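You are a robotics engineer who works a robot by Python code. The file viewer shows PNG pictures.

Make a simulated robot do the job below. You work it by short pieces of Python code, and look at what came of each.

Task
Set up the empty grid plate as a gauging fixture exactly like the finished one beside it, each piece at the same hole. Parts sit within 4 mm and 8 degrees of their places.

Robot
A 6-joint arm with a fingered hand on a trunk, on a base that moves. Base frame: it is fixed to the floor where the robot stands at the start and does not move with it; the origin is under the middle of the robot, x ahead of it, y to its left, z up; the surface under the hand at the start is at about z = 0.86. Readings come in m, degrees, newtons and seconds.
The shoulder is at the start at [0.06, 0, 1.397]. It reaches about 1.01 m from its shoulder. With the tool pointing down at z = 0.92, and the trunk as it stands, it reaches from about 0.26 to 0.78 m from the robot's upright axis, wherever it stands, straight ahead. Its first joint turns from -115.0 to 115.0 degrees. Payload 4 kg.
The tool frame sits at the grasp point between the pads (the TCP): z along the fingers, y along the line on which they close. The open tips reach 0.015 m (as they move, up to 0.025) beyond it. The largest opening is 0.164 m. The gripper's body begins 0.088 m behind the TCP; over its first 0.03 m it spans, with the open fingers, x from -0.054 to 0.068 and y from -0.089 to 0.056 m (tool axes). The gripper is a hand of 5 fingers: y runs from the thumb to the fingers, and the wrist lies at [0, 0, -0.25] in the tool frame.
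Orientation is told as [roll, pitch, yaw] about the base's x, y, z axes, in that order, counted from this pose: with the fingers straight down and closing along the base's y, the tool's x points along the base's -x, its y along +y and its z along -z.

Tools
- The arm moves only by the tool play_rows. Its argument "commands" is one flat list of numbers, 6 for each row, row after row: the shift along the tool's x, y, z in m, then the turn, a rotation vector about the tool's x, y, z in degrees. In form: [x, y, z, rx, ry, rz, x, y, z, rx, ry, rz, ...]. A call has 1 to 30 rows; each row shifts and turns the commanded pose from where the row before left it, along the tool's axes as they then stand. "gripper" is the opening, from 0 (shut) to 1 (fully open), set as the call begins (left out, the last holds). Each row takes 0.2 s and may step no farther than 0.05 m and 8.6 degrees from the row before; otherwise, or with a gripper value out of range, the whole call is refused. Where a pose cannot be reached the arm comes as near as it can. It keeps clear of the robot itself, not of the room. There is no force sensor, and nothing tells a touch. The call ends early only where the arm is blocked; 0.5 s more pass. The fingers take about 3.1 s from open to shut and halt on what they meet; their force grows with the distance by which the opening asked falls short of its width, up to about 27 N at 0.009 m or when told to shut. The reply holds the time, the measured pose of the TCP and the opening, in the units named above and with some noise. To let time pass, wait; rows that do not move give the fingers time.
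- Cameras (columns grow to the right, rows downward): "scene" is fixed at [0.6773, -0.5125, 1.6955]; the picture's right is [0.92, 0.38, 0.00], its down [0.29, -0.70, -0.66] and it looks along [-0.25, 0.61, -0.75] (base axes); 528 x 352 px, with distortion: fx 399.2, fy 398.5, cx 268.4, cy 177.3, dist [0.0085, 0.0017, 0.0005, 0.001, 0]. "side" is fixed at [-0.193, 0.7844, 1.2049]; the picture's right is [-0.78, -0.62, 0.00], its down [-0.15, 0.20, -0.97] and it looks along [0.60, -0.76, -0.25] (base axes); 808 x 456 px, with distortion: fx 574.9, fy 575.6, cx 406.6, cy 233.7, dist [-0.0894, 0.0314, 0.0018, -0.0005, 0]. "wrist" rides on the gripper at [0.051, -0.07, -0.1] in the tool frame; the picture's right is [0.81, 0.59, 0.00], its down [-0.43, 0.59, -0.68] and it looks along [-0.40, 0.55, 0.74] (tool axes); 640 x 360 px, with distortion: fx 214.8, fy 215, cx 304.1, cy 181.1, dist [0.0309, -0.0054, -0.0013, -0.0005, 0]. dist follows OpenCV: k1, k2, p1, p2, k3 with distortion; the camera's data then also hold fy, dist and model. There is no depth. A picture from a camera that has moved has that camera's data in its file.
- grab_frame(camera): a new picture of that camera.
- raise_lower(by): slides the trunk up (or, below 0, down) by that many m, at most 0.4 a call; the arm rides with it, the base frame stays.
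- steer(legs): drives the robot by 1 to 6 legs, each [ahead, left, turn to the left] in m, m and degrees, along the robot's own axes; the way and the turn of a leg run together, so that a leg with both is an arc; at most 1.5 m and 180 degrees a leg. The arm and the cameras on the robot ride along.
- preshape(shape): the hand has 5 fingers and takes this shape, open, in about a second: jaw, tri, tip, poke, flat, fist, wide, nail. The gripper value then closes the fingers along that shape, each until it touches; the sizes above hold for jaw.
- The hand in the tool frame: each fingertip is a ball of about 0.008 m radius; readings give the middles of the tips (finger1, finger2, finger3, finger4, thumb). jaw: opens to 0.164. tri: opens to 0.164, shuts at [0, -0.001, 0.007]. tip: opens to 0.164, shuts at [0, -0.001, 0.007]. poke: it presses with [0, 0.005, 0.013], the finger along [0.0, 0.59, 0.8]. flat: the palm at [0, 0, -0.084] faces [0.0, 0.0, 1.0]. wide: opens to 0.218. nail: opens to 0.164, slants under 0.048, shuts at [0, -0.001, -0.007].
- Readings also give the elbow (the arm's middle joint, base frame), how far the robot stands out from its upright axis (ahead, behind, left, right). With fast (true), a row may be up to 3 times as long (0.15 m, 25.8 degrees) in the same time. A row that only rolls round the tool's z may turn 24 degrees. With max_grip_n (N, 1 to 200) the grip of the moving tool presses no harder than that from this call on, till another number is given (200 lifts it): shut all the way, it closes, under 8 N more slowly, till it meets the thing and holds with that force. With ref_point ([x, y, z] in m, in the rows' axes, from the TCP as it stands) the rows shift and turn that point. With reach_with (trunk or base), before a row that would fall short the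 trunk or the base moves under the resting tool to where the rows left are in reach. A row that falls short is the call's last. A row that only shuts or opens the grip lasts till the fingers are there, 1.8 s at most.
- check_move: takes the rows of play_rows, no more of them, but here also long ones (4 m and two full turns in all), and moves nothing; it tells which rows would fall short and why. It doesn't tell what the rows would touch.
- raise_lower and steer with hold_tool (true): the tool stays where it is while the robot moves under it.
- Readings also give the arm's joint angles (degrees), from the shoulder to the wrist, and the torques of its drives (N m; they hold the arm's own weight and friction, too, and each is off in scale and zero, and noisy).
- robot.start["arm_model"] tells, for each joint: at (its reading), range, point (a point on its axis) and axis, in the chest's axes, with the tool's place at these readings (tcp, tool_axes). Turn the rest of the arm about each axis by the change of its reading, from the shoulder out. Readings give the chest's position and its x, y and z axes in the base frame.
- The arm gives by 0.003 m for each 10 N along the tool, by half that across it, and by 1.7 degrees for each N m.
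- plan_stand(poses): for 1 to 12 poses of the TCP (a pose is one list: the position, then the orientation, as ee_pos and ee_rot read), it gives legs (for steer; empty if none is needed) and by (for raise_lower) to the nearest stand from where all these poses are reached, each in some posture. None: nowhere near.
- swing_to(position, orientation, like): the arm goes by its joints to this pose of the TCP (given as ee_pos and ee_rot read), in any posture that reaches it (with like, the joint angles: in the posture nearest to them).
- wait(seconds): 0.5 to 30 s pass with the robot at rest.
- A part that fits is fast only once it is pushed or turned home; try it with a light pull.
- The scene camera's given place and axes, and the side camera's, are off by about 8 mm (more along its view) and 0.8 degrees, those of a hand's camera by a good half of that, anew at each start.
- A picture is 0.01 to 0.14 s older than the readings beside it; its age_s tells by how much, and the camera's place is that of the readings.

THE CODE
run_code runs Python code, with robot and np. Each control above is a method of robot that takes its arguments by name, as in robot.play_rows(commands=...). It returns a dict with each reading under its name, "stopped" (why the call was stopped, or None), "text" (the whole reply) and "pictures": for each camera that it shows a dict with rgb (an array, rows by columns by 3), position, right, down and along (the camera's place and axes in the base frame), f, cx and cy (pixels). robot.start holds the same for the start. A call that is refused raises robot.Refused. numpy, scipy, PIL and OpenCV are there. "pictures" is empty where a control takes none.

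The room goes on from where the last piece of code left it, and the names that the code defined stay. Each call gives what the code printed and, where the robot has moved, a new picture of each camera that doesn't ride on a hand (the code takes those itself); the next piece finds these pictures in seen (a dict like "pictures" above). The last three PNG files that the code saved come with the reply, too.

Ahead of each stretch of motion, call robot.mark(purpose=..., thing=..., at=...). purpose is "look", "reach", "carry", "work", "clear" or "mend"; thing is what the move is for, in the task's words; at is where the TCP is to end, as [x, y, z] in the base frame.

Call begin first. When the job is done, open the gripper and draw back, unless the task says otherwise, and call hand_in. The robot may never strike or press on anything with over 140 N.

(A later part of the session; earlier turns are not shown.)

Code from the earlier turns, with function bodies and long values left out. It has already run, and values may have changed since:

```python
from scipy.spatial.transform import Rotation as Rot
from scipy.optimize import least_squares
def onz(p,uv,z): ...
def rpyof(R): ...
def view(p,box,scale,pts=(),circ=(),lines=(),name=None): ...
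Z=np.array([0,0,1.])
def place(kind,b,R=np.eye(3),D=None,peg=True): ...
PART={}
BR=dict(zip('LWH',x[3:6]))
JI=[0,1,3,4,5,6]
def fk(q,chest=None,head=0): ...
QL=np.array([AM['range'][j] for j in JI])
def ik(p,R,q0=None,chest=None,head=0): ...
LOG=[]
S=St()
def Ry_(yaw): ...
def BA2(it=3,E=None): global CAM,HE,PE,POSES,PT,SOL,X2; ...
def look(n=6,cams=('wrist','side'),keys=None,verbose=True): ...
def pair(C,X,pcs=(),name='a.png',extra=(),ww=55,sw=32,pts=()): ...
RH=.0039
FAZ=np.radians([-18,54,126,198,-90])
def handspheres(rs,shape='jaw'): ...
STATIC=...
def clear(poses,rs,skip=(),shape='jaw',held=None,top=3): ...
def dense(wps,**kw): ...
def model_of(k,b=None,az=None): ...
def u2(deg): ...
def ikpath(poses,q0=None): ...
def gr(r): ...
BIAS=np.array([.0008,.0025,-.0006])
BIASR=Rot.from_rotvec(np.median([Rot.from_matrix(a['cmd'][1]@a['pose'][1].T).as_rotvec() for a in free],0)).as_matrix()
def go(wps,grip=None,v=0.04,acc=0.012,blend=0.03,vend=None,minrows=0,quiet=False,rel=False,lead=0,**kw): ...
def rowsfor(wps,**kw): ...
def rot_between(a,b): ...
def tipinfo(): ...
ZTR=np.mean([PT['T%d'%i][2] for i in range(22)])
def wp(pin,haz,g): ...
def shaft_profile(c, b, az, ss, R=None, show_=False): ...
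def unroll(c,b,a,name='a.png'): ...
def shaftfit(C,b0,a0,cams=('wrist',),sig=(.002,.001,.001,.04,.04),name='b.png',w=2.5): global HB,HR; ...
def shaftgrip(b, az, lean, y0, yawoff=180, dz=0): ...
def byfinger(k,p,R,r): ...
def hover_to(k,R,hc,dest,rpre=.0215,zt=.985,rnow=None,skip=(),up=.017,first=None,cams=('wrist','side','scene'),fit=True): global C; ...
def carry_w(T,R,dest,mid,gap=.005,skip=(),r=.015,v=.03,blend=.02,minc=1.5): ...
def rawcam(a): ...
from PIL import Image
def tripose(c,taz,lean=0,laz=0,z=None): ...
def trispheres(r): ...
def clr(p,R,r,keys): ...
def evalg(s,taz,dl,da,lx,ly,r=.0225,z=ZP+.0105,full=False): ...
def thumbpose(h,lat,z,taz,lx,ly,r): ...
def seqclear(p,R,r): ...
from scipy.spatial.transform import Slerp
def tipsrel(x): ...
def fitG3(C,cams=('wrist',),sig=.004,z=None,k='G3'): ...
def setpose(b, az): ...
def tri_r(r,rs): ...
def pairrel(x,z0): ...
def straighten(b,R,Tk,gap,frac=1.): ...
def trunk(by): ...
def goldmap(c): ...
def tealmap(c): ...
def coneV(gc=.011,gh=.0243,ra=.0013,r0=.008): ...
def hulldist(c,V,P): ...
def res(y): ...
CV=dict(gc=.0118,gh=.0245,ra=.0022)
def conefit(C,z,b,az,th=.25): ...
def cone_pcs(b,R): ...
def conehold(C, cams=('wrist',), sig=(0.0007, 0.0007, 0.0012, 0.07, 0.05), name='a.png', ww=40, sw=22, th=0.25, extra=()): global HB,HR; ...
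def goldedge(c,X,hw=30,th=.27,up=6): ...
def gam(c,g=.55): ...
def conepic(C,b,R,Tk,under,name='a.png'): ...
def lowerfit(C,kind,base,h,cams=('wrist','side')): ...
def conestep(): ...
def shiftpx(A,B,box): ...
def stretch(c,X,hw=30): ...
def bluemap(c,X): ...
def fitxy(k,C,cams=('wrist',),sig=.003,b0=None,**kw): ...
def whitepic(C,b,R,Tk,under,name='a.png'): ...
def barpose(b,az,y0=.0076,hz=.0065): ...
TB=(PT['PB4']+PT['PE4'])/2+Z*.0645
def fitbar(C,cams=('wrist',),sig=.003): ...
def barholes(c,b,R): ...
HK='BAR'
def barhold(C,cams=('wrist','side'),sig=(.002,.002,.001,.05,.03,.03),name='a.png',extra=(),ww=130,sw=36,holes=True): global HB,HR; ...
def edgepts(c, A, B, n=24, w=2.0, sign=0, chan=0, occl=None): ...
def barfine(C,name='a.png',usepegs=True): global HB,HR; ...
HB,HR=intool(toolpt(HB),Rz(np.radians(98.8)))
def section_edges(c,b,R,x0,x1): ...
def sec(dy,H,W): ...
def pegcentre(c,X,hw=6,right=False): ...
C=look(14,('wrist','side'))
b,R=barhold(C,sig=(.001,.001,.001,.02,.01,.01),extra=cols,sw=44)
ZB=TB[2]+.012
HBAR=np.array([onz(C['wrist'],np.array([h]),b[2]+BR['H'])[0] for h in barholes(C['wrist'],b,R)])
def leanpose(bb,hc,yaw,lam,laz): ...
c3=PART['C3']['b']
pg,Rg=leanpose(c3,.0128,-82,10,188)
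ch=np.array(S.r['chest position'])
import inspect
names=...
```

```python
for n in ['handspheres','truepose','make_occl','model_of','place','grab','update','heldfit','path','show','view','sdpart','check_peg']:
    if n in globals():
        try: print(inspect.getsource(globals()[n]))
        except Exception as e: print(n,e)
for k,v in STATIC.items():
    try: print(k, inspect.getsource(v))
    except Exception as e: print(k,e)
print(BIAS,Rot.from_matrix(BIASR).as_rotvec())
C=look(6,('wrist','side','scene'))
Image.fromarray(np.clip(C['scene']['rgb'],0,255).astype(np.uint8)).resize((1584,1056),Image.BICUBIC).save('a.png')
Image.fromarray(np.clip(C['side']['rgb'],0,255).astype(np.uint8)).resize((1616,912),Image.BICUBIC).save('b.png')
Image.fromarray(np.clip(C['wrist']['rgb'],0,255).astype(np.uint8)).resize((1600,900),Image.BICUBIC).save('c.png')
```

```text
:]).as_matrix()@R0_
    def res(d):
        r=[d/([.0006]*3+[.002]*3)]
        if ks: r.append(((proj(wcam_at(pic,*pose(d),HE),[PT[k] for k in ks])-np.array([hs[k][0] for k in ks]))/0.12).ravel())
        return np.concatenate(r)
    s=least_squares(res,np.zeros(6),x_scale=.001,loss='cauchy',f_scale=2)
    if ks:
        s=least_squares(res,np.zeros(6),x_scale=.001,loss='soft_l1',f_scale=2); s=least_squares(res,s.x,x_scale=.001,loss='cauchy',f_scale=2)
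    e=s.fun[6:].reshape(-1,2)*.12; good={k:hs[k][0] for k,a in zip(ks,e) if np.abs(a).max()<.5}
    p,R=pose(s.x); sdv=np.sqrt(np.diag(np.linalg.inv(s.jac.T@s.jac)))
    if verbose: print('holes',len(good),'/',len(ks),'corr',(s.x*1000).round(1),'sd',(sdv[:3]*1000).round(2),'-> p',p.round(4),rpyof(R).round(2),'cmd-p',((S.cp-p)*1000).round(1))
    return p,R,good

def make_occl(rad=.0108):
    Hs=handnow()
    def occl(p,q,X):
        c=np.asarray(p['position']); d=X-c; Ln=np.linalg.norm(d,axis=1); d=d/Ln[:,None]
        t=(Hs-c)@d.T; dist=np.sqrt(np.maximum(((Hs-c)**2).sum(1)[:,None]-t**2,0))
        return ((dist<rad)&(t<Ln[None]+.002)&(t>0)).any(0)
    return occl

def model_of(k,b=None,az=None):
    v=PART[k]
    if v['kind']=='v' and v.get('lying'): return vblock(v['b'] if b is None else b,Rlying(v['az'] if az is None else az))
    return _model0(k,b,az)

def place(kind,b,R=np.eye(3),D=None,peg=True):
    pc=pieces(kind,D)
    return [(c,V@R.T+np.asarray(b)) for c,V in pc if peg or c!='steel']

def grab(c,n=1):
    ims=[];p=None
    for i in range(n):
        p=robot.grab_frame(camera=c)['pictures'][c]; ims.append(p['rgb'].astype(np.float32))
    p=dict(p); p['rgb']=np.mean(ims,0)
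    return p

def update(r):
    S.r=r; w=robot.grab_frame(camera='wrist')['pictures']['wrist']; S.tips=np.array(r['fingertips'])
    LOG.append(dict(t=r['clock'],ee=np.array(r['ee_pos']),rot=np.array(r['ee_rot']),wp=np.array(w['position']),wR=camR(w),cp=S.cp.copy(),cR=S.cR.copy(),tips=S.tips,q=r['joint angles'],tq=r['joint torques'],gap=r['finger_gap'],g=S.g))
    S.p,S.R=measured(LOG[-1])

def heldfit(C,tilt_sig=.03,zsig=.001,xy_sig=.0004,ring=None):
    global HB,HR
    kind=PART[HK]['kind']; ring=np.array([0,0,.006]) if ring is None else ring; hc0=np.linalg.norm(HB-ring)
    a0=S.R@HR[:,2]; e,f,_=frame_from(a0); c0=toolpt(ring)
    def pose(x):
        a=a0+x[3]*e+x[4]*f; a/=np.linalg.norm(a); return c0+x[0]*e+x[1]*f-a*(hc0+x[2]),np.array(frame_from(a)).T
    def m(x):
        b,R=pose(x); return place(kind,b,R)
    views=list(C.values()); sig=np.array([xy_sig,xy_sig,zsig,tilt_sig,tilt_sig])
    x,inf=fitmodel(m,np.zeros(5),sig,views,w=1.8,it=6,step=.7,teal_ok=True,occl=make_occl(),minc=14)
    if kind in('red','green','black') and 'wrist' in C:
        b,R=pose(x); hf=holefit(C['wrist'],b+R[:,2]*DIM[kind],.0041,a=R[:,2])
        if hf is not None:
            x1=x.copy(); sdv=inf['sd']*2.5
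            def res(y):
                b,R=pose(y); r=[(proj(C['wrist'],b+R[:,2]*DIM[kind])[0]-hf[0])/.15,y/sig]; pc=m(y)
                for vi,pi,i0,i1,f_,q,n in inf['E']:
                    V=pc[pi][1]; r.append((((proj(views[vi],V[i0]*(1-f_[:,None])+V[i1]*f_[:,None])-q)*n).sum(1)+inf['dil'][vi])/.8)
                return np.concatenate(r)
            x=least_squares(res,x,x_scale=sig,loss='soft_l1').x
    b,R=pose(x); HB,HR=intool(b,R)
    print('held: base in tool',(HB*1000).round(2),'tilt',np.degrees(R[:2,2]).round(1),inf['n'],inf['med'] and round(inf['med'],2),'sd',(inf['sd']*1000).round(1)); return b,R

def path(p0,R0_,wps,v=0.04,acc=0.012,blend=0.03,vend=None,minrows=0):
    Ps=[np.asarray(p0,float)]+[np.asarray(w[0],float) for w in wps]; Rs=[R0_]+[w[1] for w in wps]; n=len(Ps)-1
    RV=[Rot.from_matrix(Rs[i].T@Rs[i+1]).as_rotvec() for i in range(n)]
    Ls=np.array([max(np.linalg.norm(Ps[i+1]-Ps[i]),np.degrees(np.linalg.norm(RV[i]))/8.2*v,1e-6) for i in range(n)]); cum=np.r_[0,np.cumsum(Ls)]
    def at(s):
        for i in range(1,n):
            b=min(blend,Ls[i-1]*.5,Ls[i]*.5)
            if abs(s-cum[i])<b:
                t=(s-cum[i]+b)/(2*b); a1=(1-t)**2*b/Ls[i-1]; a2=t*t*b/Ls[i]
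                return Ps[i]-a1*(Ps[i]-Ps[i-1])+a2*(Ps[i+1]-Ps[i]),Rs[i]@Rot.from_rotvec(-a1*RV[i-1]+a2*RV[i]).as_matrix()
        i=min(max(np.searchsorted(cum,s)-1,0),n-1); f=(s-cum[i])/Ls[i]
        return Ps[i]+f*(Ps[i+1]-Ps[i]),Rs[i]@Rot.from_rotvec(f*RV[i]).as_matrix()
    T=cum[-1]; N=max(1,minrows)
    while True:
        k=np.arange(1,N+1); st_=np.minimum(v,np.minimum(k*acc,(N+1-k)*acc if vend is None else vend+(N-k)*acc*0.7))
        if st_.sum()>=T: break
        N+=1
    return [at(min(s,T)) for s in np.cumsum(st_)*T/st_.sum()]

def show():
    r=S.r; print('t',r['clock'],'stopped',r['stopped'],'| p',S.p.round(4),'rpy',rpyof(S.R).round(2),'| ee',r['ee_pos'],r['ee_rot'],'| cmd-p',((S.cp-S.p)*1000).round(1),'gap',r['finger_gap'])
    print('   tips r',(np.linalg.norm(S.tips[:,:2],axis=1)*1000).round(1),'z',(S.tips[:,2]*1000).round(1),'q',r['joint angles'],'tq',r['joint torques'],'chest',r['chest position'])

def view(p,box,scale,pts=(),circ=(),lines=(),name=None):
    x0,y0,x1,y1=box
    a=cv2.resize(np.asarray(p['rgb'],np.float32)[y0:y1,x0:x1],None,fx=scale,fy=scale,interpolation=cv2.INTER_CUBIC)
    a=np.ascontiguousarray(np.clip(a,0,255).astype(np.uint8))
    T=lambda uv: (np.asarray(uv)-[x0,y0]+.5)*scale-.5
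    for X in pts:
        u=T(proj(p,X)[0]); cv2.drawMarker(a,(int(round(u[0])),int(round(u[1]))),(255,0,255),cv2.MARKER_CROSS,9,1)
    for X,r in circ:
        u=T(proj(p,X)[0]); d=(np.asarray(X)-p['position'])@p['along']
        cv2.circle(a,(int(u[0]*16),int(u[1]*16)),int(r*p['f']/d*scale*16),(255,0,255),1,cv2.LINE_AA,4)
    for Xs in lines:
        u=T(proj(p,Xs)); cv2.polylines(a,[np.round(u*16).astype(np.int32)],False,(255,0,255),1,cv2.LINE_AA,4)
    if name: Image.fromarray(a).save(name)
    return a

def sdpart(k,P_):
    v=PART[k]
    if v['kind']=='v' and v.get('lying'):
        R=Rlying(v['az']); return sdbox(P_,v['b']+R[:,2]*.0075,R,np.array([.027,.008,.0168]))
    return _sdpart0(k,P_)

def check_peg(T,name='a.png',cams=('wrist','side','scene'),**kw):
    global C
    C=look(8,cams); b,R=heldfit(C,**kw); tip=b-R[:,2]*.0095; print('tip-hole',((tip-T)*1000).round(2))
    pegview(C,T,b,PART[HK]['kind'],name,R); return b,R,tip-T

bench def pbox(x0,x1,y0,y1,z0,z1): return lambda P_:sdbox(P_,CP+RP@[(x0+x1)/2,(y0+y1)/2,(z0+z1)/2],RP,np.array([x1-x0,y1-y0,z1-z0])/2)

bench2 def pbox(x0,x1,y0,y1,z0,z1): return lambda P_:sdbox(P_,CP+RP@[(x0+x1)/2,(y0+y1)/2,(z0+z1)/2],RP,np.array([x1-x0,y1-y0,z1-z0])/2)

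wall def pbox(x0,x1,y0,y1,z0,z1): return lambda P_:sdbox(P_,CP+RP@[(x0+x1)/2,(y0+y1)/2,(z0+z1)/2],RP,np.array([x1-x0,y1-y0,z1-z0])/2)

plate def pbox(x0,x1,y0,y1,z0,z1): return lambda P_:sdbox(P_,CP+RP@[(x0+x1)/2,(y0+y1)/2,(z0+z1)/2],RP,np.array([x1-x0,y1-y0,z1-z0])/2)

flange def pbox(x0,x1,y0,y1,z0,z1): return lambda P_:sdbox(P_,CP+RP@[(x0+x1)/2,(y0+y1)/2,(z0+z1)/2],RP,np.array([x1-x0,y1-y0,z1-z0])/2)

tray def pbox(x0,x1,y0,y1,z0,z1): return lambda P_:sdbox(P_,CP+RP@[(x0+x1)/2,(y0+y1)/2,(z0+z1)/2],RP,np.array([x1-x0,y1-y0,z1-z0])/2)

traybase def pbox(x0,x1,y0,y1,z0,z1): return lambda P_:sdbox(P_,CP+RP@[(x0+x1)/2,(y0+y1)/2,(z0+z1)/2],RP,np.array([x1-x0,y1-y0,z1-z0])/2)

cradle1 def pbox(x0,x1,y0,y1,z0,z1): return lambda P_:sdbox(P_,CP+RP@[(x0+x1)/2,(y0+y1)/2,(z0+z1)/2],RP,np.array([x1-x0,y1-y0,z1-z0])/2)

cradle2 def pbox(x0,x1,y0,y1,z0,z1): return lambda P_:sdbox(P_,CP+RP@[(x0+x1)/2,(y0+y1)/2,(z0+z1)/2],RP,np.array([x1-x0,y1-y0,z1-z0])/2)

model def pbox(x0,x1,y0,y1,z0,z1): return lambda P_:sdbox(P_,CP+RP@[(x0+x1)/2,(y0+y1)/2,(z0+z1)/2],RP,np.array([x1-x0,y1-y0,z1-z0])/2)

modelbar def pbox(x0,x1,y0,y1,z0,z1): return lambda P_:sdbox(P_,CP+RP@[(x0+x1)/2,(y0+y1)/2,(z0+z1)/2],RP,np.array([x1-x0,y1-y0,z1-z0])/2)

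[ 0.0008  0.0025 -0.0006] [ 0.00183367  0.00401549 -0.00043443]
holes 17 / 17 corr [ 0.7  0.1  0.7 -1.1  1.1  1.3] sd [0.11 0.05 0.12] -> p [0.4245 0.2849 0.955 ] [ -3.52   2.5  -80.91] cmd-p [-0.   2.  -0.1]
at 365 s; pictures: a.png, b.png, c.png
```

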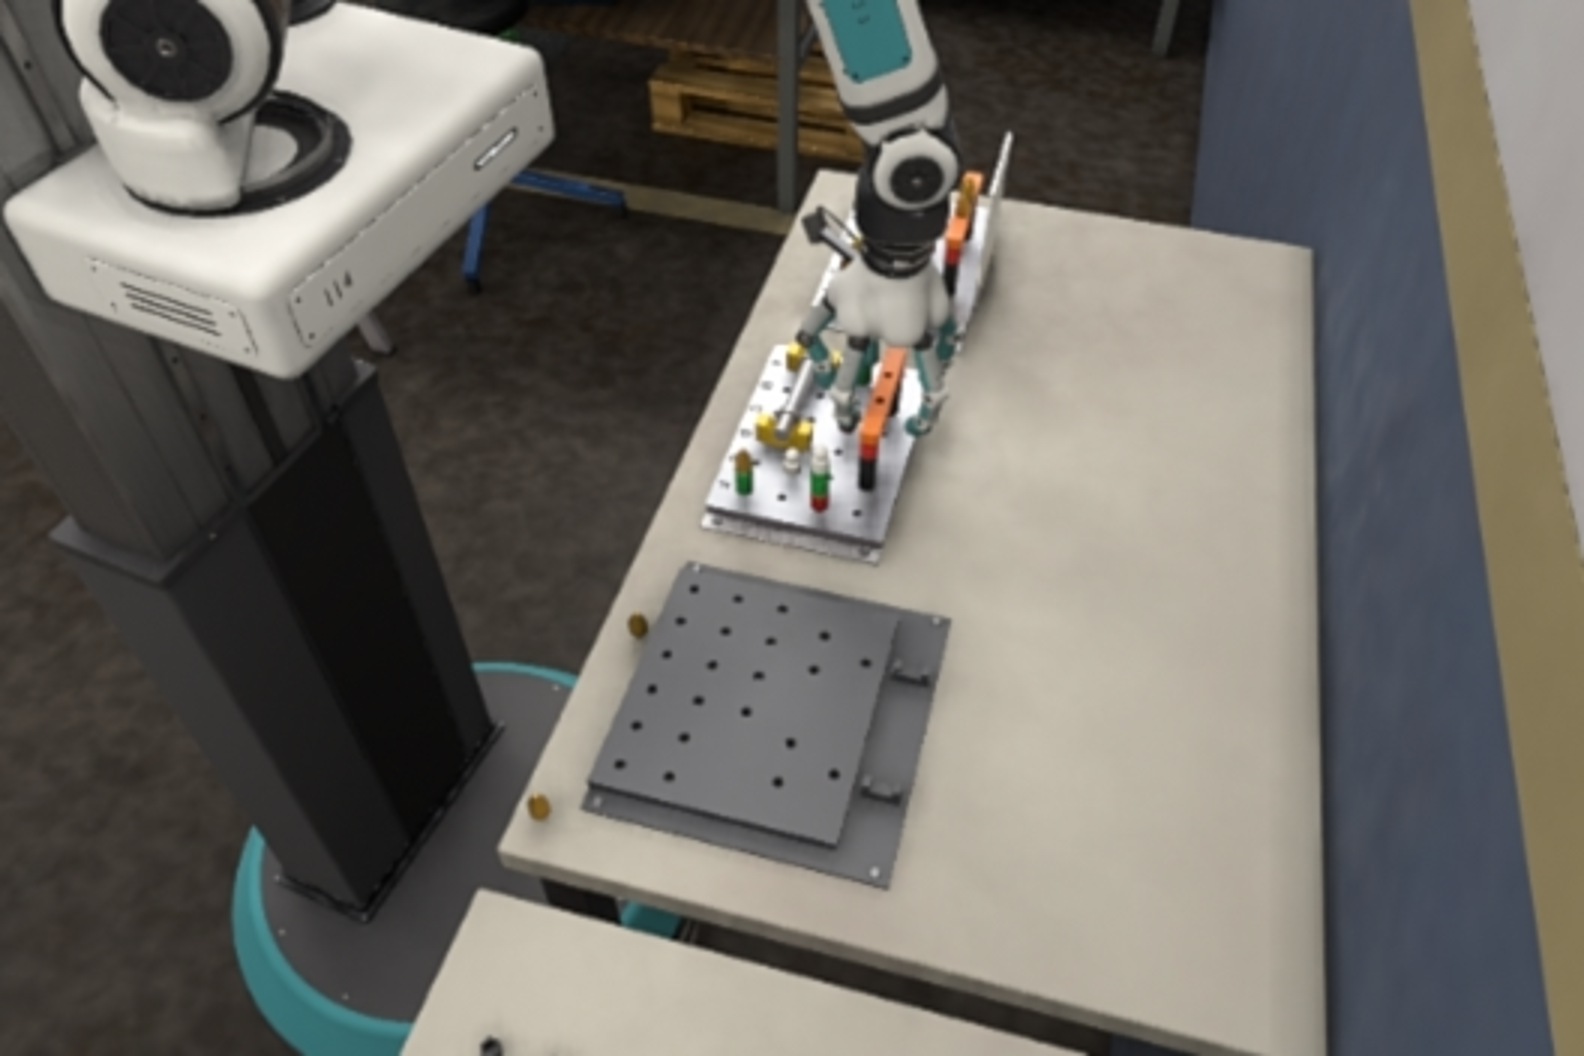

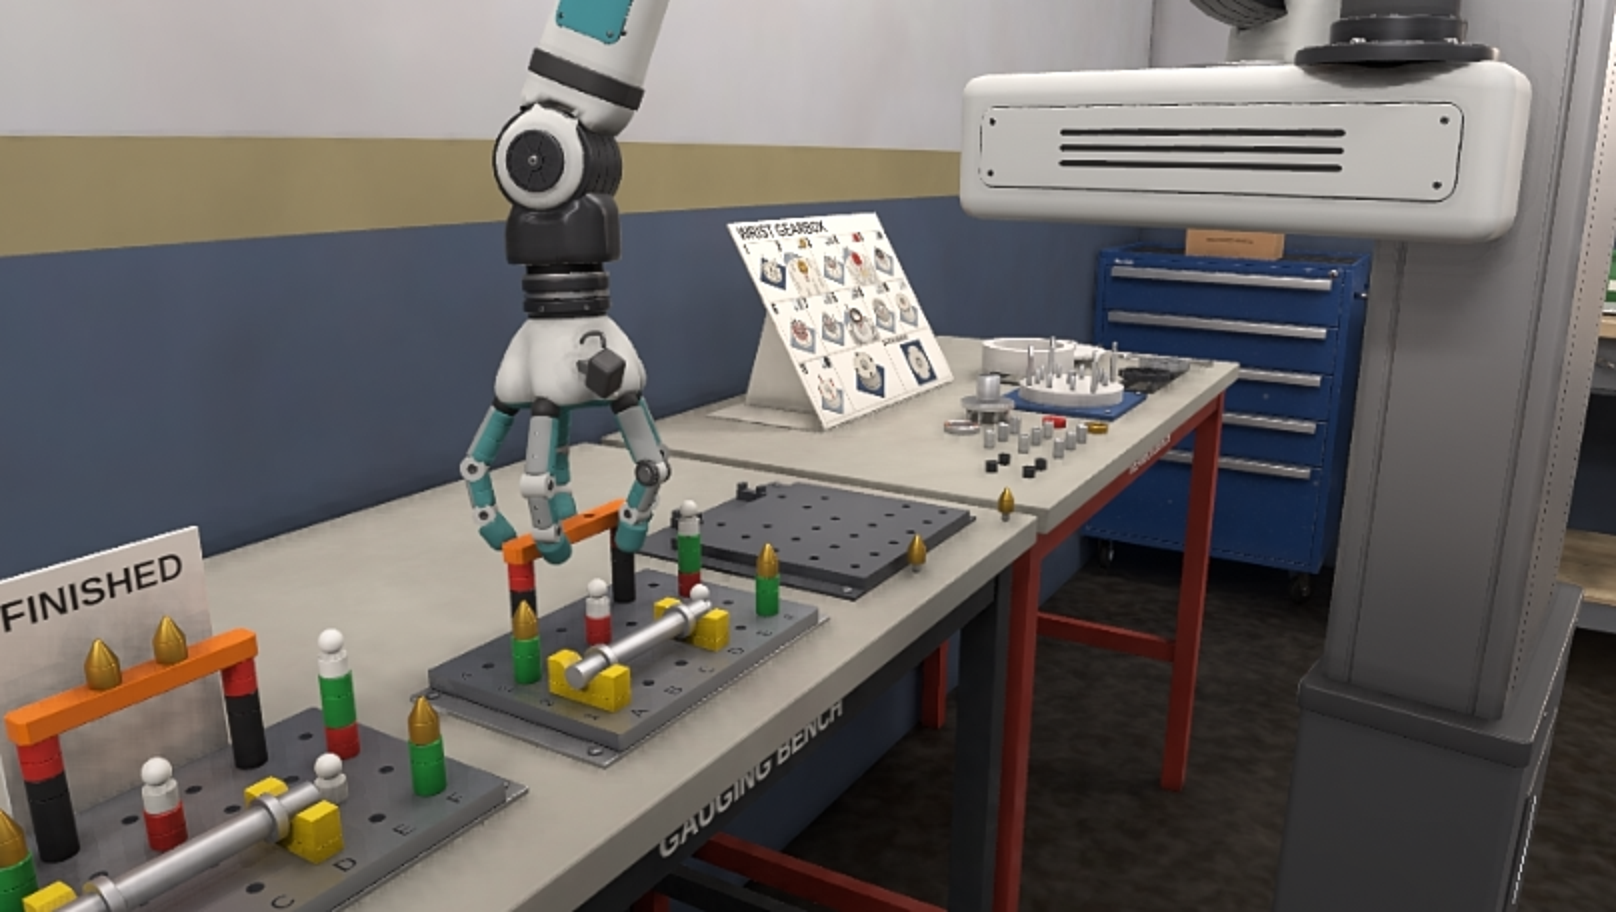

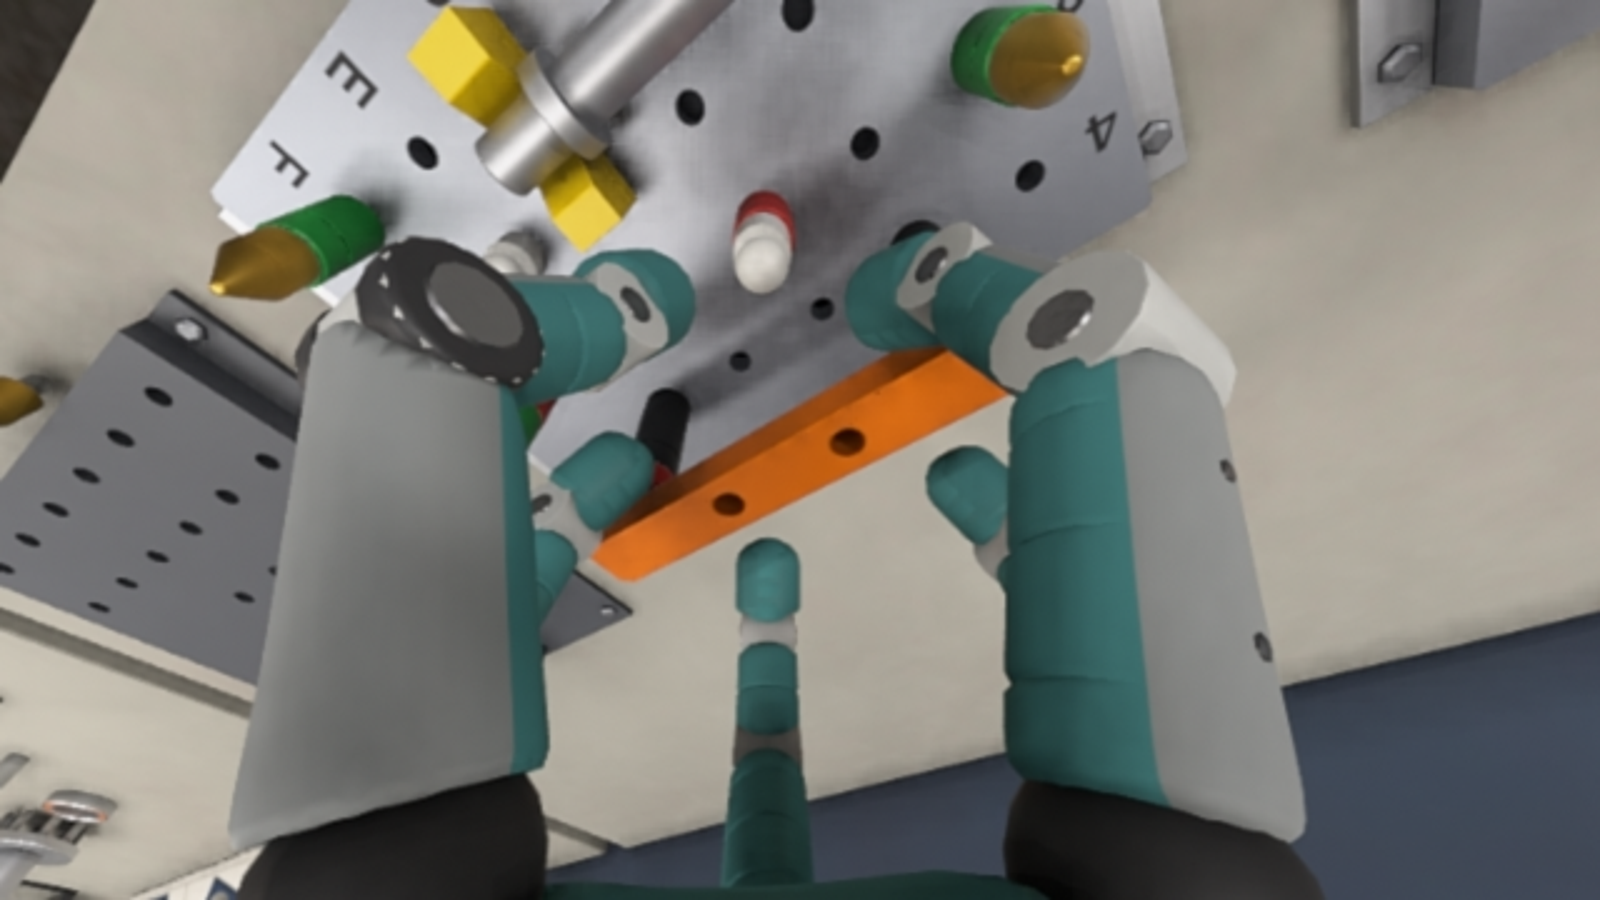

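```python
c3=PART['C3']['b'].copy()
pg,Rg=leanpose(c3,.0128,-82,10,188); print(pg,rpyof(Rg))
print('grasp clear',clear([(pg,Rg)],.021,skip=['C3','bench']),clear([(pg,Rg)],.016,skip=['C3','bench']),byfinger('C3',pg,Rg,.021),byfinger('C3',pg,Rg,.016))
Hs,Hr,Hn=handspheres(.016); W=Hs@Rg.T+pg
for i,n in enumerate(Hn):
    if Hs[i,2]>0: print(n,((W[i]-c3)*1000).round(1),Hr[i], 'above tray',round((W[i,2]-ZTR)*1000,1),'tray d',round(float(STATIC['tray'](W[i:i+1])[0])*1000,1))
q0=np.array([S.r['joint angles'][j] for j in JI])
for up in (.06,.07,.08,.09):
    ch=np.array(S.r['chest position'])+Z*up
    for h in (0,.03,.06,.09):
        q,e=ik(pg+Z*h,Rg,q0,chest=ch); print(up,h,q.round(1),round(e,2))
print(QL)
# retreat clearance
print(clear([(S.p+Z*h,S.R) for h in np.linspace(0,.08,17)],.041,top=4))
```

```text
[0.32283522 0.00036004 0.89001267] [ 10.   0. -82.]
grasp clear [(0.3, 'tray', 'f2.2', 0), (12.5, 'traybase', 'f2.2', 0), (94.1, 'flange', 'f1.2', 0)] [(-0.4, 'tray', 'f2.2', 0), (11.8, 'traybase', 'f2.2', 0), (98.5, 'flange', 'f1.2', 0)] [4.6, 4.8, 4.8, 4.6, 4.3] [-0.3, -0.2, -0.2, -0.3, -0.6]
f1.2 [-9.8 19.  15. ] 0.0095 above tray 9.6 tray d 23.4
f1.2 [-7.4 15.5 11.5] 0.0095 above tray 6.1 tray d 20.5
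f2.2 [14.4 14.6 19.1] 0.0095 above tray 13.7 tray d 13.4
f2.2 [12.2 11.9 14.8] 0.0095 above tray 9.5 tray d 9.1
f3.2 [ 17.9 -10.1  19.1] 0.0095 above tray 13.7 tray d 13.4
f3.2 [15.  -8.1 14.8] 0.0095 above tray 9.5 tray d 9.1
f4.2 [ -4.2 -21.   15. ] 0.0095 above tray 9.6 tray d 23.4
f4.2 [ -2.8 -16.9  11.5] 0.0095 above tray 6.1 tray d 20.5
f5.2 [-21.3  -3.   12.4] 0.0095 above tray 7.0 tray d 36.6
f5.2 [-16.7  -2.3   9.4] 0.0095 above tray 4.1 tray d 31.6
0.06 0 [  1.8  66.3 136.3  -3.2 -32.4  -7. ] 0.0
0.06 0.03 [  1.8  60.5 140.2  -3.3 -30.6  -6.8] 0.0
0.06 0.06 [  1.8  54.3 143.9  -3.6 -28.2  -6.5] 0.0
0.06 0.09 [  1.8  47.8 147.   -4.1 -24.4  -5.9] 1.73
0.07 0 [  1.8  68.1 134.9  -3.1 -32.9  -7.1] 0.0
0.07 0.03 [  1.8  62.5 138.9  -3.3 -31.3  -6.9] 0.0
0.07 0.06 [  1.8  56.4 142.7  -3.5 -29.1  -6.6] 0.0
0.07 0.09 [  1.8  50.  146.3  -3.8 -26.1  -6.2] 0.0
0.08 0 [  1.8  70.  133.5  -3.1 -33.3  -7.1] 0.0
0.08 0.03 [  1.8  64.4 137.6  -3.2 -31.9  -6.9] 0.0
0.08 0.06 [  1.8  58.5 141.5  -3.4 -29.9  -6.7] 0.0
0.08 0.09 [  1.8  52.2 145.1  -3.7 -27.2  -6.4] 0.0
0.09 0 [  1.8  71.7 132.1  -3.  -33.7  -7.1] 0.0
0.09 0.03 [  1.8  66.3 136.3  -3.2 -32.4  -7. ] 0.0
0.09 0.06 [  1.8  60.5 140.2  -3.3 -30.6  -6.8] 0.0
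0.09 0.09 [  1.8  54.3 143.9  -3.6 -28.2  -6.5] 0.0
[[-112.  112.]
 [ -18.  155.]
 [   2.  147.]
 [-164.  164.]
 [ -81.   81.]
 [-172.  172.]]
[(4.3, 'BAR', 'f4.2', 0), (8.9, 'R2', 'f4.2', 0), (10.2, 'R4', 'f1.2', 0), (21.5, 'K2', 'f4.2', 0)]
at 365 s; pictures: none, as the robot has not moved
```

```python
robot.mark(purpose='clear',thing='orange bar',at=[float(a) for a in S.p+Z*.09])
trunk(.09)
C=look(6,('wrist','side','scene'))
ph=pg+Z*.034
wps=[(ph+Z*.03+[.004,.012,0],Rg),(ph,Rg)]; kw=dict(v=.04,acc=.010,vend=.003,blend=.035)
ds=dense(wps,**kw); print(clear(ds,.041,top=4),clear(ds,.021,top=4))
rows,poses=rowsfor(wps,**kw); print(len(rows)//6,robot.check_move(commands=rows)['text'])
rows2,_=rowsfor(wps+[(pg,Rg)],**kw); print(robot.check_move(commands=rows2)['text'])
print(ikpath(poses).round(1))
pair({c:C[c] for c in ('wrist','side')},PART['BAR']['b'],model_of('BAR'),'a.png',ww=110,sw=70)
```

```text
t 366.9 stopped None | p [0.4243 0.2854 1.0433] rpy [ -3.51   2.55 -80.99] | ee [0.4244, 0.2854, 1.0427] [-3.5, 2.6, -80.9] | cmd-p [0.2 1.5 1.5] gap 0.0648
   tips r [41.1 41.4 40.8 40.9 40.9] z [6.3 7.3 6.7 6.8 7.3] q [-35.9, 47.7, 0.0, 111.3, 9.8, 23.1, 17.6] tq [-0.11, -26.38, 0.05, -5.33, -0.39, 0.38, 0.14] chest [0.0014, 0.003, 1.448]
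holes 15 / 15 corr [ 0.7 -0.2  0.6 -1.1 -0.6  1.1] sd [0.3  0.1  0.21] -> p [0.425  0.2852 1.0439] [ -3.48   2.48 -80.92] cmd-p [-0.6  1.6  1. ]
[(32.2, 'C3', 'f5.2', 51), (32.9, 'W3', 'f2.2', 21), (37.1, 'tray', 'f2.2', 51), (40.1, 'bench', 'f5.2', 51)] [(17.6, 'C3', 'f5.2', 51), (34.3, 'tray', 'f2.2', 51), (37.5, 'W3', 'f2.2', 19), (42.6, 'bench', 'f5.2', 51)]
13 would fall short: row 5, 6, 7, 8, 9, 10 (row 5: the arm can't take that pose from this posture; short by 0.008 m and 0.0 degrees; another posture of the arm reaches the last pose; with reach_with the robot looks for a place from which the rows are in reach)
fingertips at the last pose, as now bent (base frame): [[0.307, 0.038, 0.912], [0.354, 0.03, 0.92], [0.36, -0.018, 0.92], [0.319, -0.039, 0.912], [0.285, -0.004, 0.907]]
would fall short: row 5, 6, 7, 8, 9 (row 5: the arm can't take that pose from this posture; short by 0.006 m and 0.0 degrees; another posture of the arm reaches the last pose; with reach_with the robot looks for a place from which the rows are in reach)
fingertips at the last pose, as now bent (base frame): [[0.307, 0.038, 0.878], [0.354, 0.029, 0.886], [0.361, -0.018, 0.886], [0.319, -0.039, 0.878], [0.285, -0.004, 0.873]]
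[[ -35.3   47.4  112.6    9.1   22.2   17.7    0. ]
 [ -34.2   47.   115.6    9.    18.9   16.7    0. ]
 [ -32.4   46.8  119.8    8.9   13.8   14.9    0. ]
 [ -29.6   47.   124.9    9.8    7.    11.2    0. ]
 [ -26.2   47.9  129.4  100.5    0.4  -82.9    0. ]
 [ -20.8   49.5  132.7  164.     6.1 -151.8    6.4]
 [ -14.    51.7  135.4  164.    12.3 -158.7   12.7]
 [  -6.6   54.4  137.5  164.    18.5 -166.4   16.9]
 [  -0.5   56.9  138.4  164.    22.8 -172.    19. ]
 [   2.4   58.9  137.6  163.4   23.4 -172.    24.9]
 [   4.6   61.4  135.7  161.3   23.4 -172.    28.5]
 [   5.6   63.1  134.4  160.3   23.3 -172.    30.3]
 [   6.    63.6  134.   160.    23.3 -172.    30.8]]
at 367 s; pictures: scene, side, a.png
```

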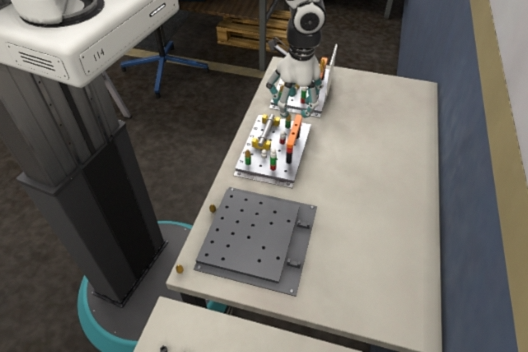

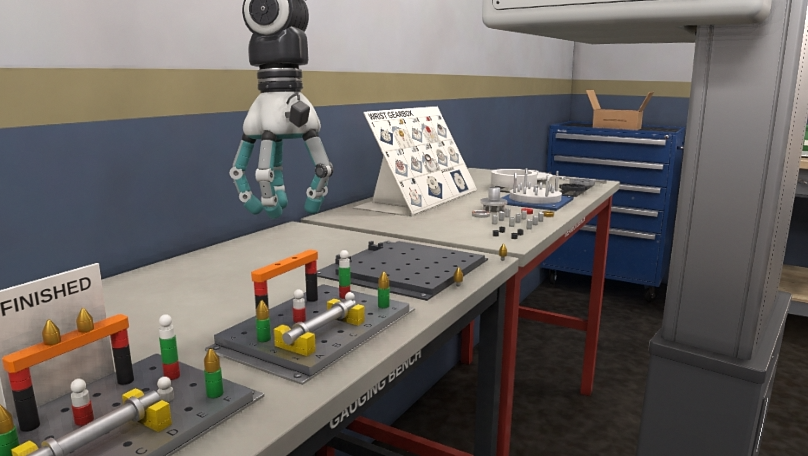

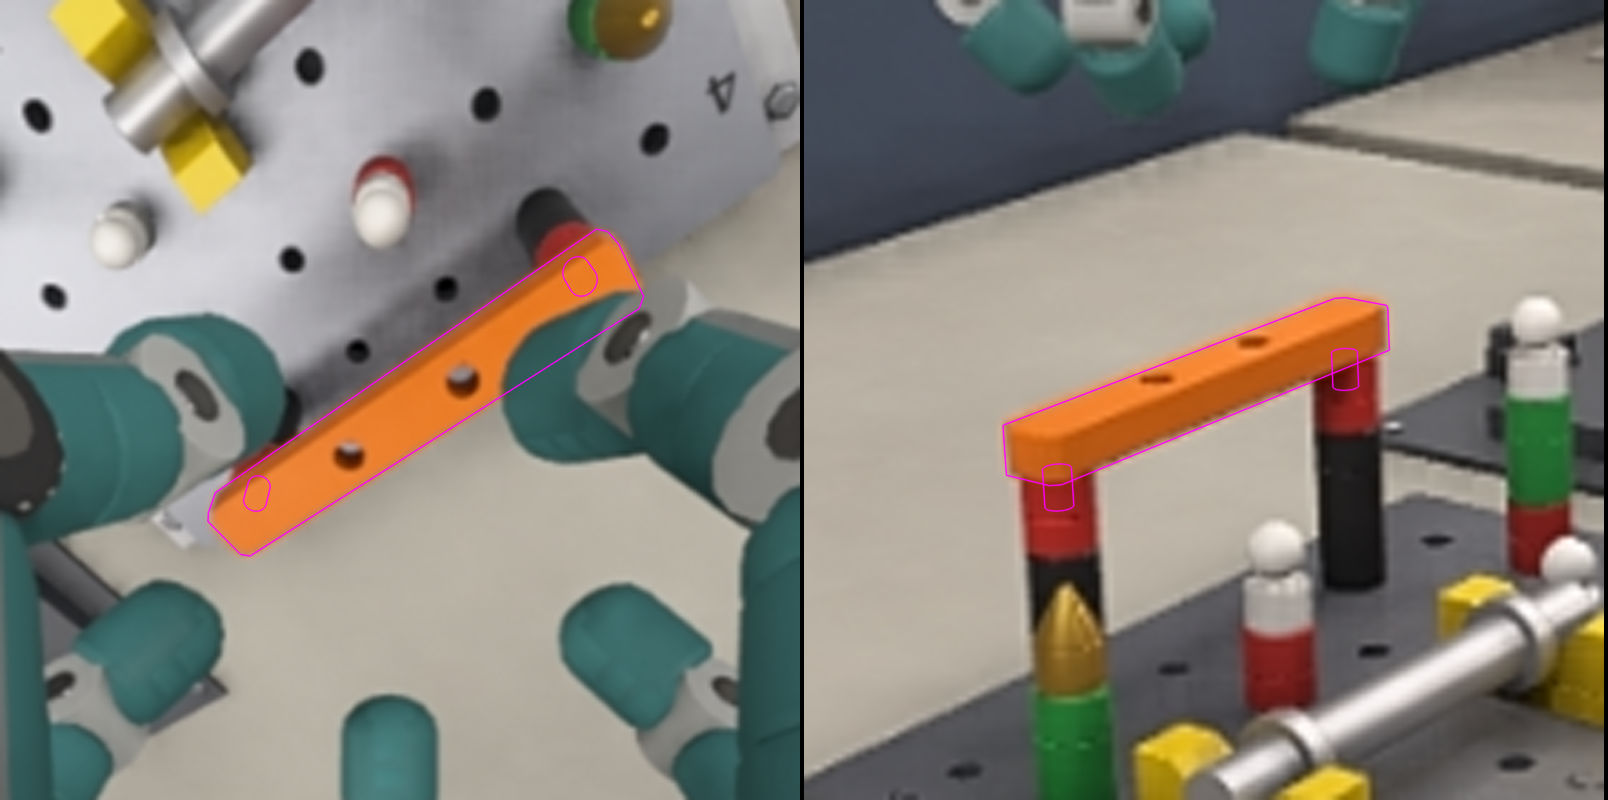

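```python
def qnow(): 
    q0=np.array([S.r['joint angles'][j] for j in JI]); return ik(S.p,S.R,q0,chest=S.r['chest position'])[0]
def Rq(q): return fk(q,S.r['chest position'],0)[1]
def inplane(p,R):
    # drop the part of the lean that is out of the arm's vertical plane
    sh=np.array(S.r['chest position'])+[.06,0,0]; e=p-sh; e[2]=0; e/=np.linalg.norm(e); n=np.cross(Z,e); a=R[:,2]; a2=a-n*(a@n); a2/=np.linalg.norm(a2)
    return rot_between(a,a2)@R
def ikpath2(poses,q0=None):
    q=qnow() if q0 is None else q0; o=[]
    for p,R in poses:
        def res(x):
            a,b,_=fk(x,S.r['chest position'],0); return np.r_[(a-p)*1000,Rot.from_matrix(b@R.T).as_rotvec()*200,(x-q)*.05]
        s=least_squares(res,np.clip(q,QL[:,0]+.1,QL[:,1]-.1),bounds=(QL[:,0],QL[:,1])); q=s.x; o.append(np.r_[q,np.linalg.norm(s.fun[:6])])
    return np.array(o)
top=ph+Z*.03+[.004,.012,0]
sl=Slerp([0,1],Rot.from_matrix([S.R,Rg]))
mids=[(S.p+(top-S.p)*f,inplane(S.p+(top-S.p)*f,sl(f).as_matrix())) for f in (.2,.4,.6,.8)]
wps=mids+[(top,Rg),(ph,Rg)]
rows,poses=rowsfor(wps,**kw); print(len(rows)//6,robot.check_move(commands=rows)['text'])
print(ikpath2(poses).round(1))
```

```text
13 every row is in reach
fingertips at the last pose, as now bent (base frame): [[0.307, 0.038, 0.912], [0.354, 0.029, 0.92], [0.36, -0.018, 0.92], [0.318, -0.039, 0.912], [0.285, -0.004, 0.907]]
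[[-35.5  47.4 112.5   8.3  22.1  18.7   0. ]
 [-34.8  47.1 115.5   5.9  18.6  20.1   0. ]
 [-33.4  46.9 119.7   2.1  13.4  22.4   0. ]
 [-30.4  47.2 124.8  -0.5   6.6  22.1   0. ]
 [-26.5  48.1 129.3  -1.1  -0.3  19.    0.3]
 [-22.1  49.8 133.1   0.8  -7.4  12.8   0. ]
 [-17.   52.1 136.2   0.6 -14.5   8.1   0. ]
 [-11.2  55.  138.4  -0.1 -21.2   3.1   0. ]
 [ -5.5  57.6 139.7  -1.3 -26.4  -1.3   0. ]
 [ -1.3  60.3 139.6  -2.4 -29.7  -4.6   0. ]
 [  0.6  63.2 138.1  -2.9 -31.2  -6.    0. ]
 [  1.6  65.  137.   -3.1 -31.9  -6.8   0. ]
 [  1.9  65.5 136.7  -3.2 -32.1  -7.    0. ]]
at 367 s; pictures: scene, side
```

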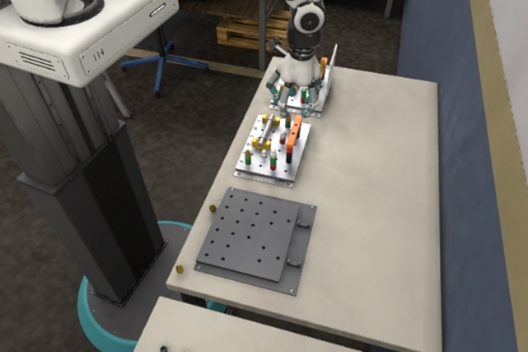

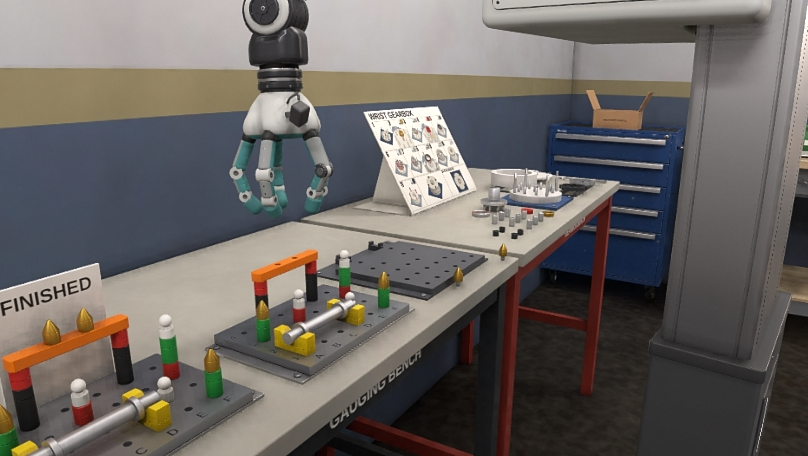

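```python
ds=dense(wps,**kw); cl=clear(ds,.03,top=4); print(cl); assert cl[0][0]>10
robot.mark(purpose='reach',thing='brass cone for the bar hole over D4',at=[float(a) for a in pg])
go(wps,grip=gr(.0215),**kw)
C=look(10,('wrist','side','scene'))
b3=fitxy('C3',C,('wrist',)); b3b=fitxy('C3',C,('wrist','side','scene'))
pair(C,b3+Z*.008,place('gold',b3),'a.png',ww=45,sw=24)
view(C['wrist'],(0,0,640,360),2.5,name='b.png')
tipinfo()
```

```text
[(23.6, 'C3', 'f5.2', 51), (35.2, 'W3', 'f2.2', 20), (35.6, 'tray', 'f2.2', 51), (41.0, 'bench', 'f5.2', 51)]
t 369.8 stopped None | p [ 0.3239 -0.0001  0.9217] rpy [ 10.06  -0.   -82.06] | ee [0.3243, 0.0003, 0.921] [10.1, 0.0, -82.0] | cmd-p [-0.3  3.   1.7] gap 0.0263
   tips r [20.7 20.5 21.8 21.2 21.7] z [5.9 6.8 6.2 5.8 7.3] q [1.8, 66.1, 0.0, 136.4, -3.2, -32.5, -6.9] tq [0.16, -21.6, 0.11, 3.19, -0.38, 0.02, 0.04] chest [0.0026, 0.0013, 1.4489]
holes 7 / 7 corr [-0.2  0.7  0.1 -2.6  3.1 -0.2] sd [0.1  0.13 0.14] -> p [0.3237 0.0005 0.9218] [  9.87  -0.13 -82.07] cmd-p [-0.   2.3  1.6]
C3 [0.3244 0.0007 0.8707] [87] [-0.06] in tool [ 0.2 -8.  50.5]
C3 [0.3244 0.0007 0.8707] [87, 55, 18] [-0.06 -0.1  -0.16] in tool [ 0.2 -8.1 50.5]
r [20.7 20.5 21.8 21.2 21.7] daz [ 1. -2.  1. -1. -0.] sep34 24.6 mid [-16.8   5.6   6. ]
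at 370 s; pictures: scene, side, a.png, b.png
```

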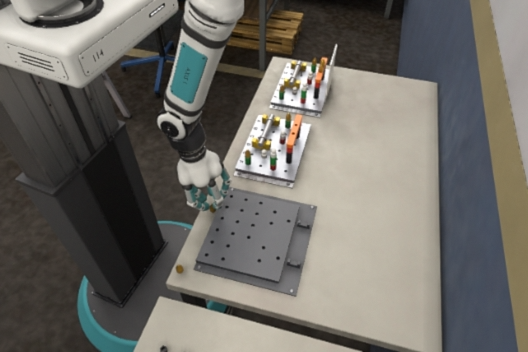

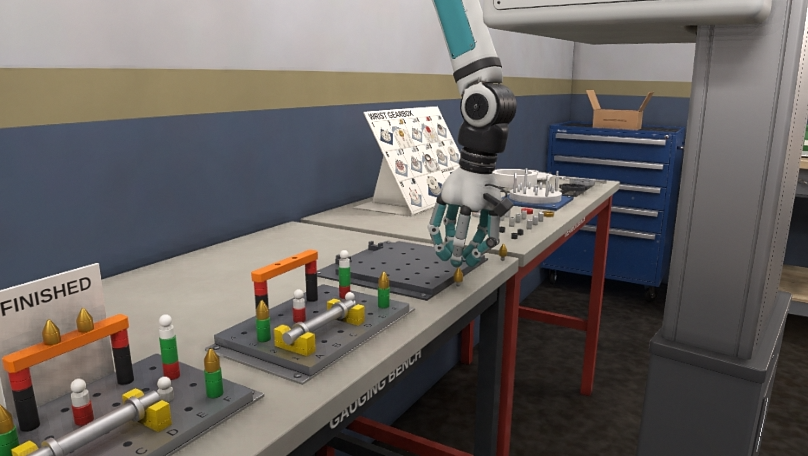

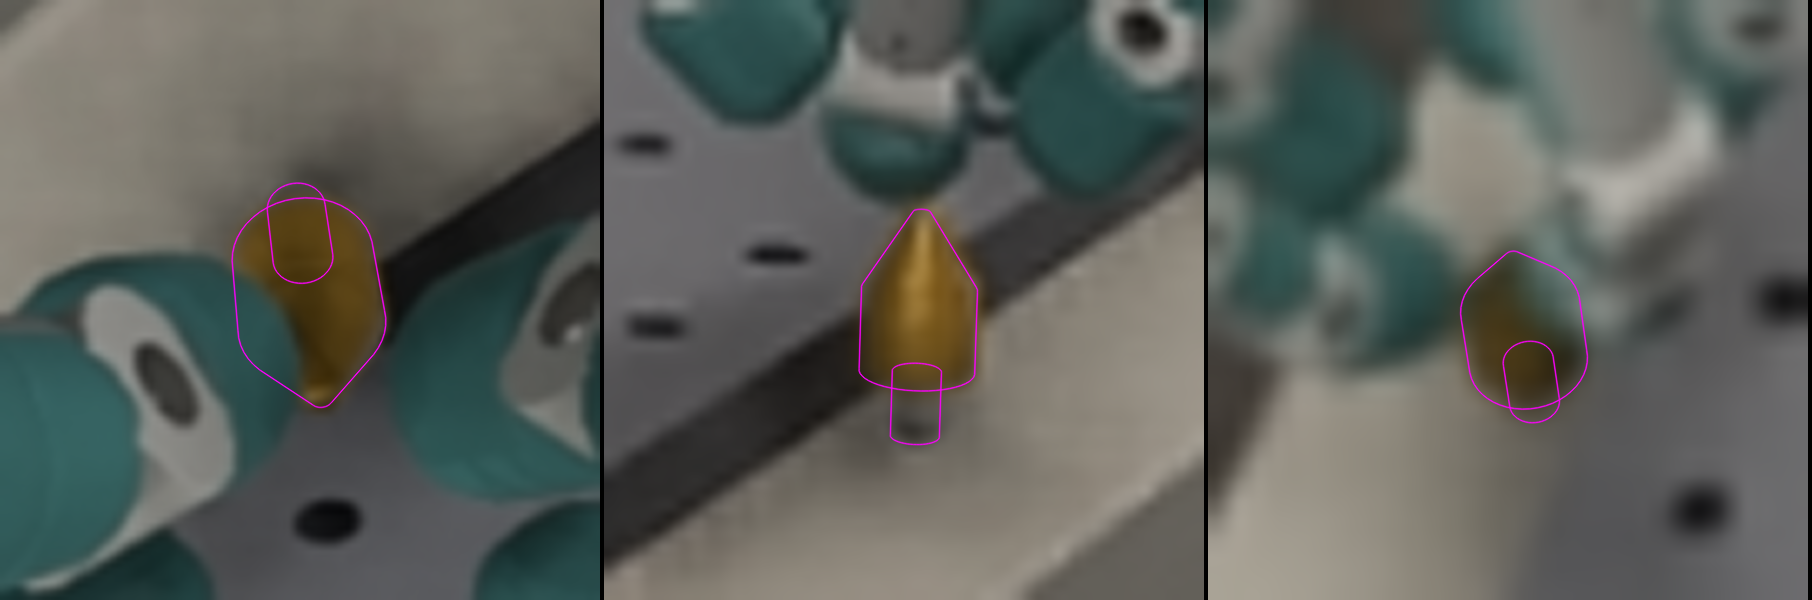

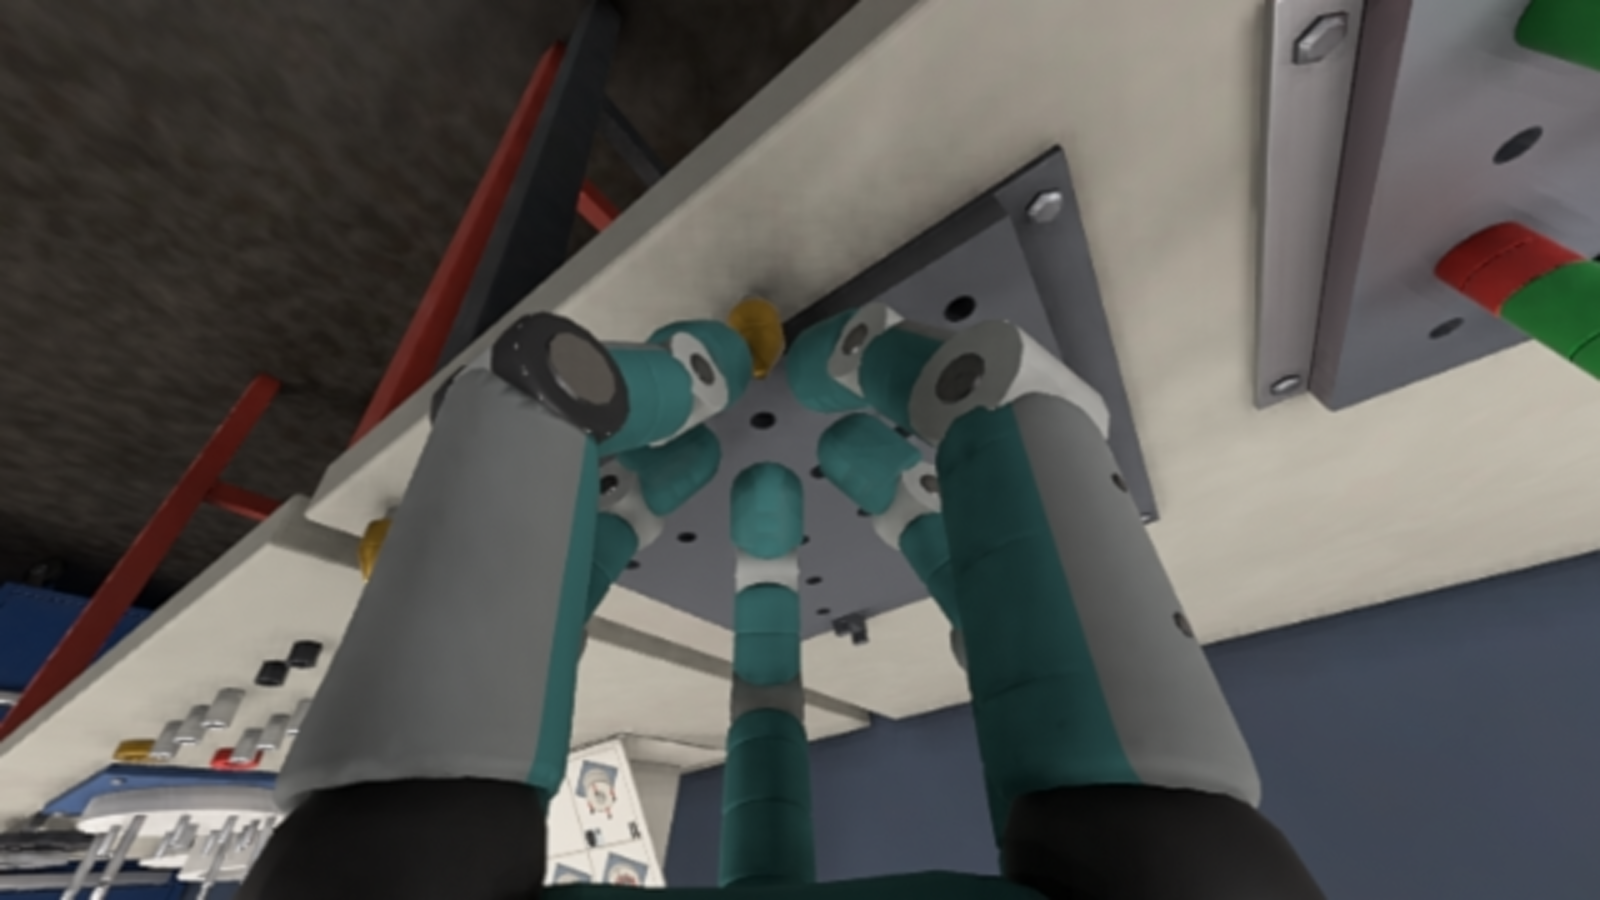

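```python
PART['C3']['b']=b3b.copy(); c3=b3b.copy()
pg,Rg=leanpose(c3,.0128,-82,10,188); d=pg+Z*.0002-S.p; print((d*1000).round(2))
go([(pg+Z*.0002,S.R)],rel=True,v=.012,acc=.006,vend=.002)
C=look(10,('wrist','side','scene'))
b=fitxy('C3',C,('wrist','side'))
print('pg-p',((pg-S.p)*1000).round(2))
W=np.array(S.tips)@S.R.T+S.p; print(((W-c3)*1000).round(1), np.hypot(*(W-c3)[:,:2].T).round(4),'above tray',((W[:,2]-ZTR)*1000).round(1))
pair(C,c3+Z*.008,place('gold',c3),'a.png',ww=45,sw=24)
```

```text
[ -0.45  -0.01 -31.61]
t 371.1 stopped None | p [0.3222 0.0009 0.8909] rpy [  9.97   0.02 -82.07] | ee [0.3221, 0.0017, 0.8905] [10.0, 0.0, -82.0] | cmd-p [0.9 2.1 0.9] gap 0.0263
   tips r [20.7 20.5 21.8 21.2 21.7] z [5.9 6.8 6.2 5.8 7.3] q [1.6, 71.8, 0.0, 132.2, -3.0, -33.8, -7.0] tq [0.53, -20.94, 0.07, 2.76, -0.4, -0.11, 0.03] chest [0.0027, 0.0013, 1.4489]
holes 9 / 9 corr [ 1.   0.4  0.2 -2.7  1.4 -0.4] sd [0.11 0.16 0.15] -> p [0.3232 0.0012 0.891 ] [  9.87  -0.13 -82.09] cmd-p [-0.1  1.8  0.8]
C3 [0.3247 0.001  0.8707] [99, 0] [0.06 0.  ] in tool [-0.4 -2.1 20.3]
pg-p [-0.02 -0.7  -1.02]
[[ -8.9  19.3  13.4]
 [ 14.   15.5  16.4]
 [ 18.6 -10.1  17.2]
 [ -3.4 -20.3  13.6]
 [-21.   -2.4   9.4]] [0.0213 0.0209 0.0212 0.0206 0.0212] above tray [ 8.  11.  11.8  8.2  4. ]
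at 371 s; pictures: scene, side, a.png
```

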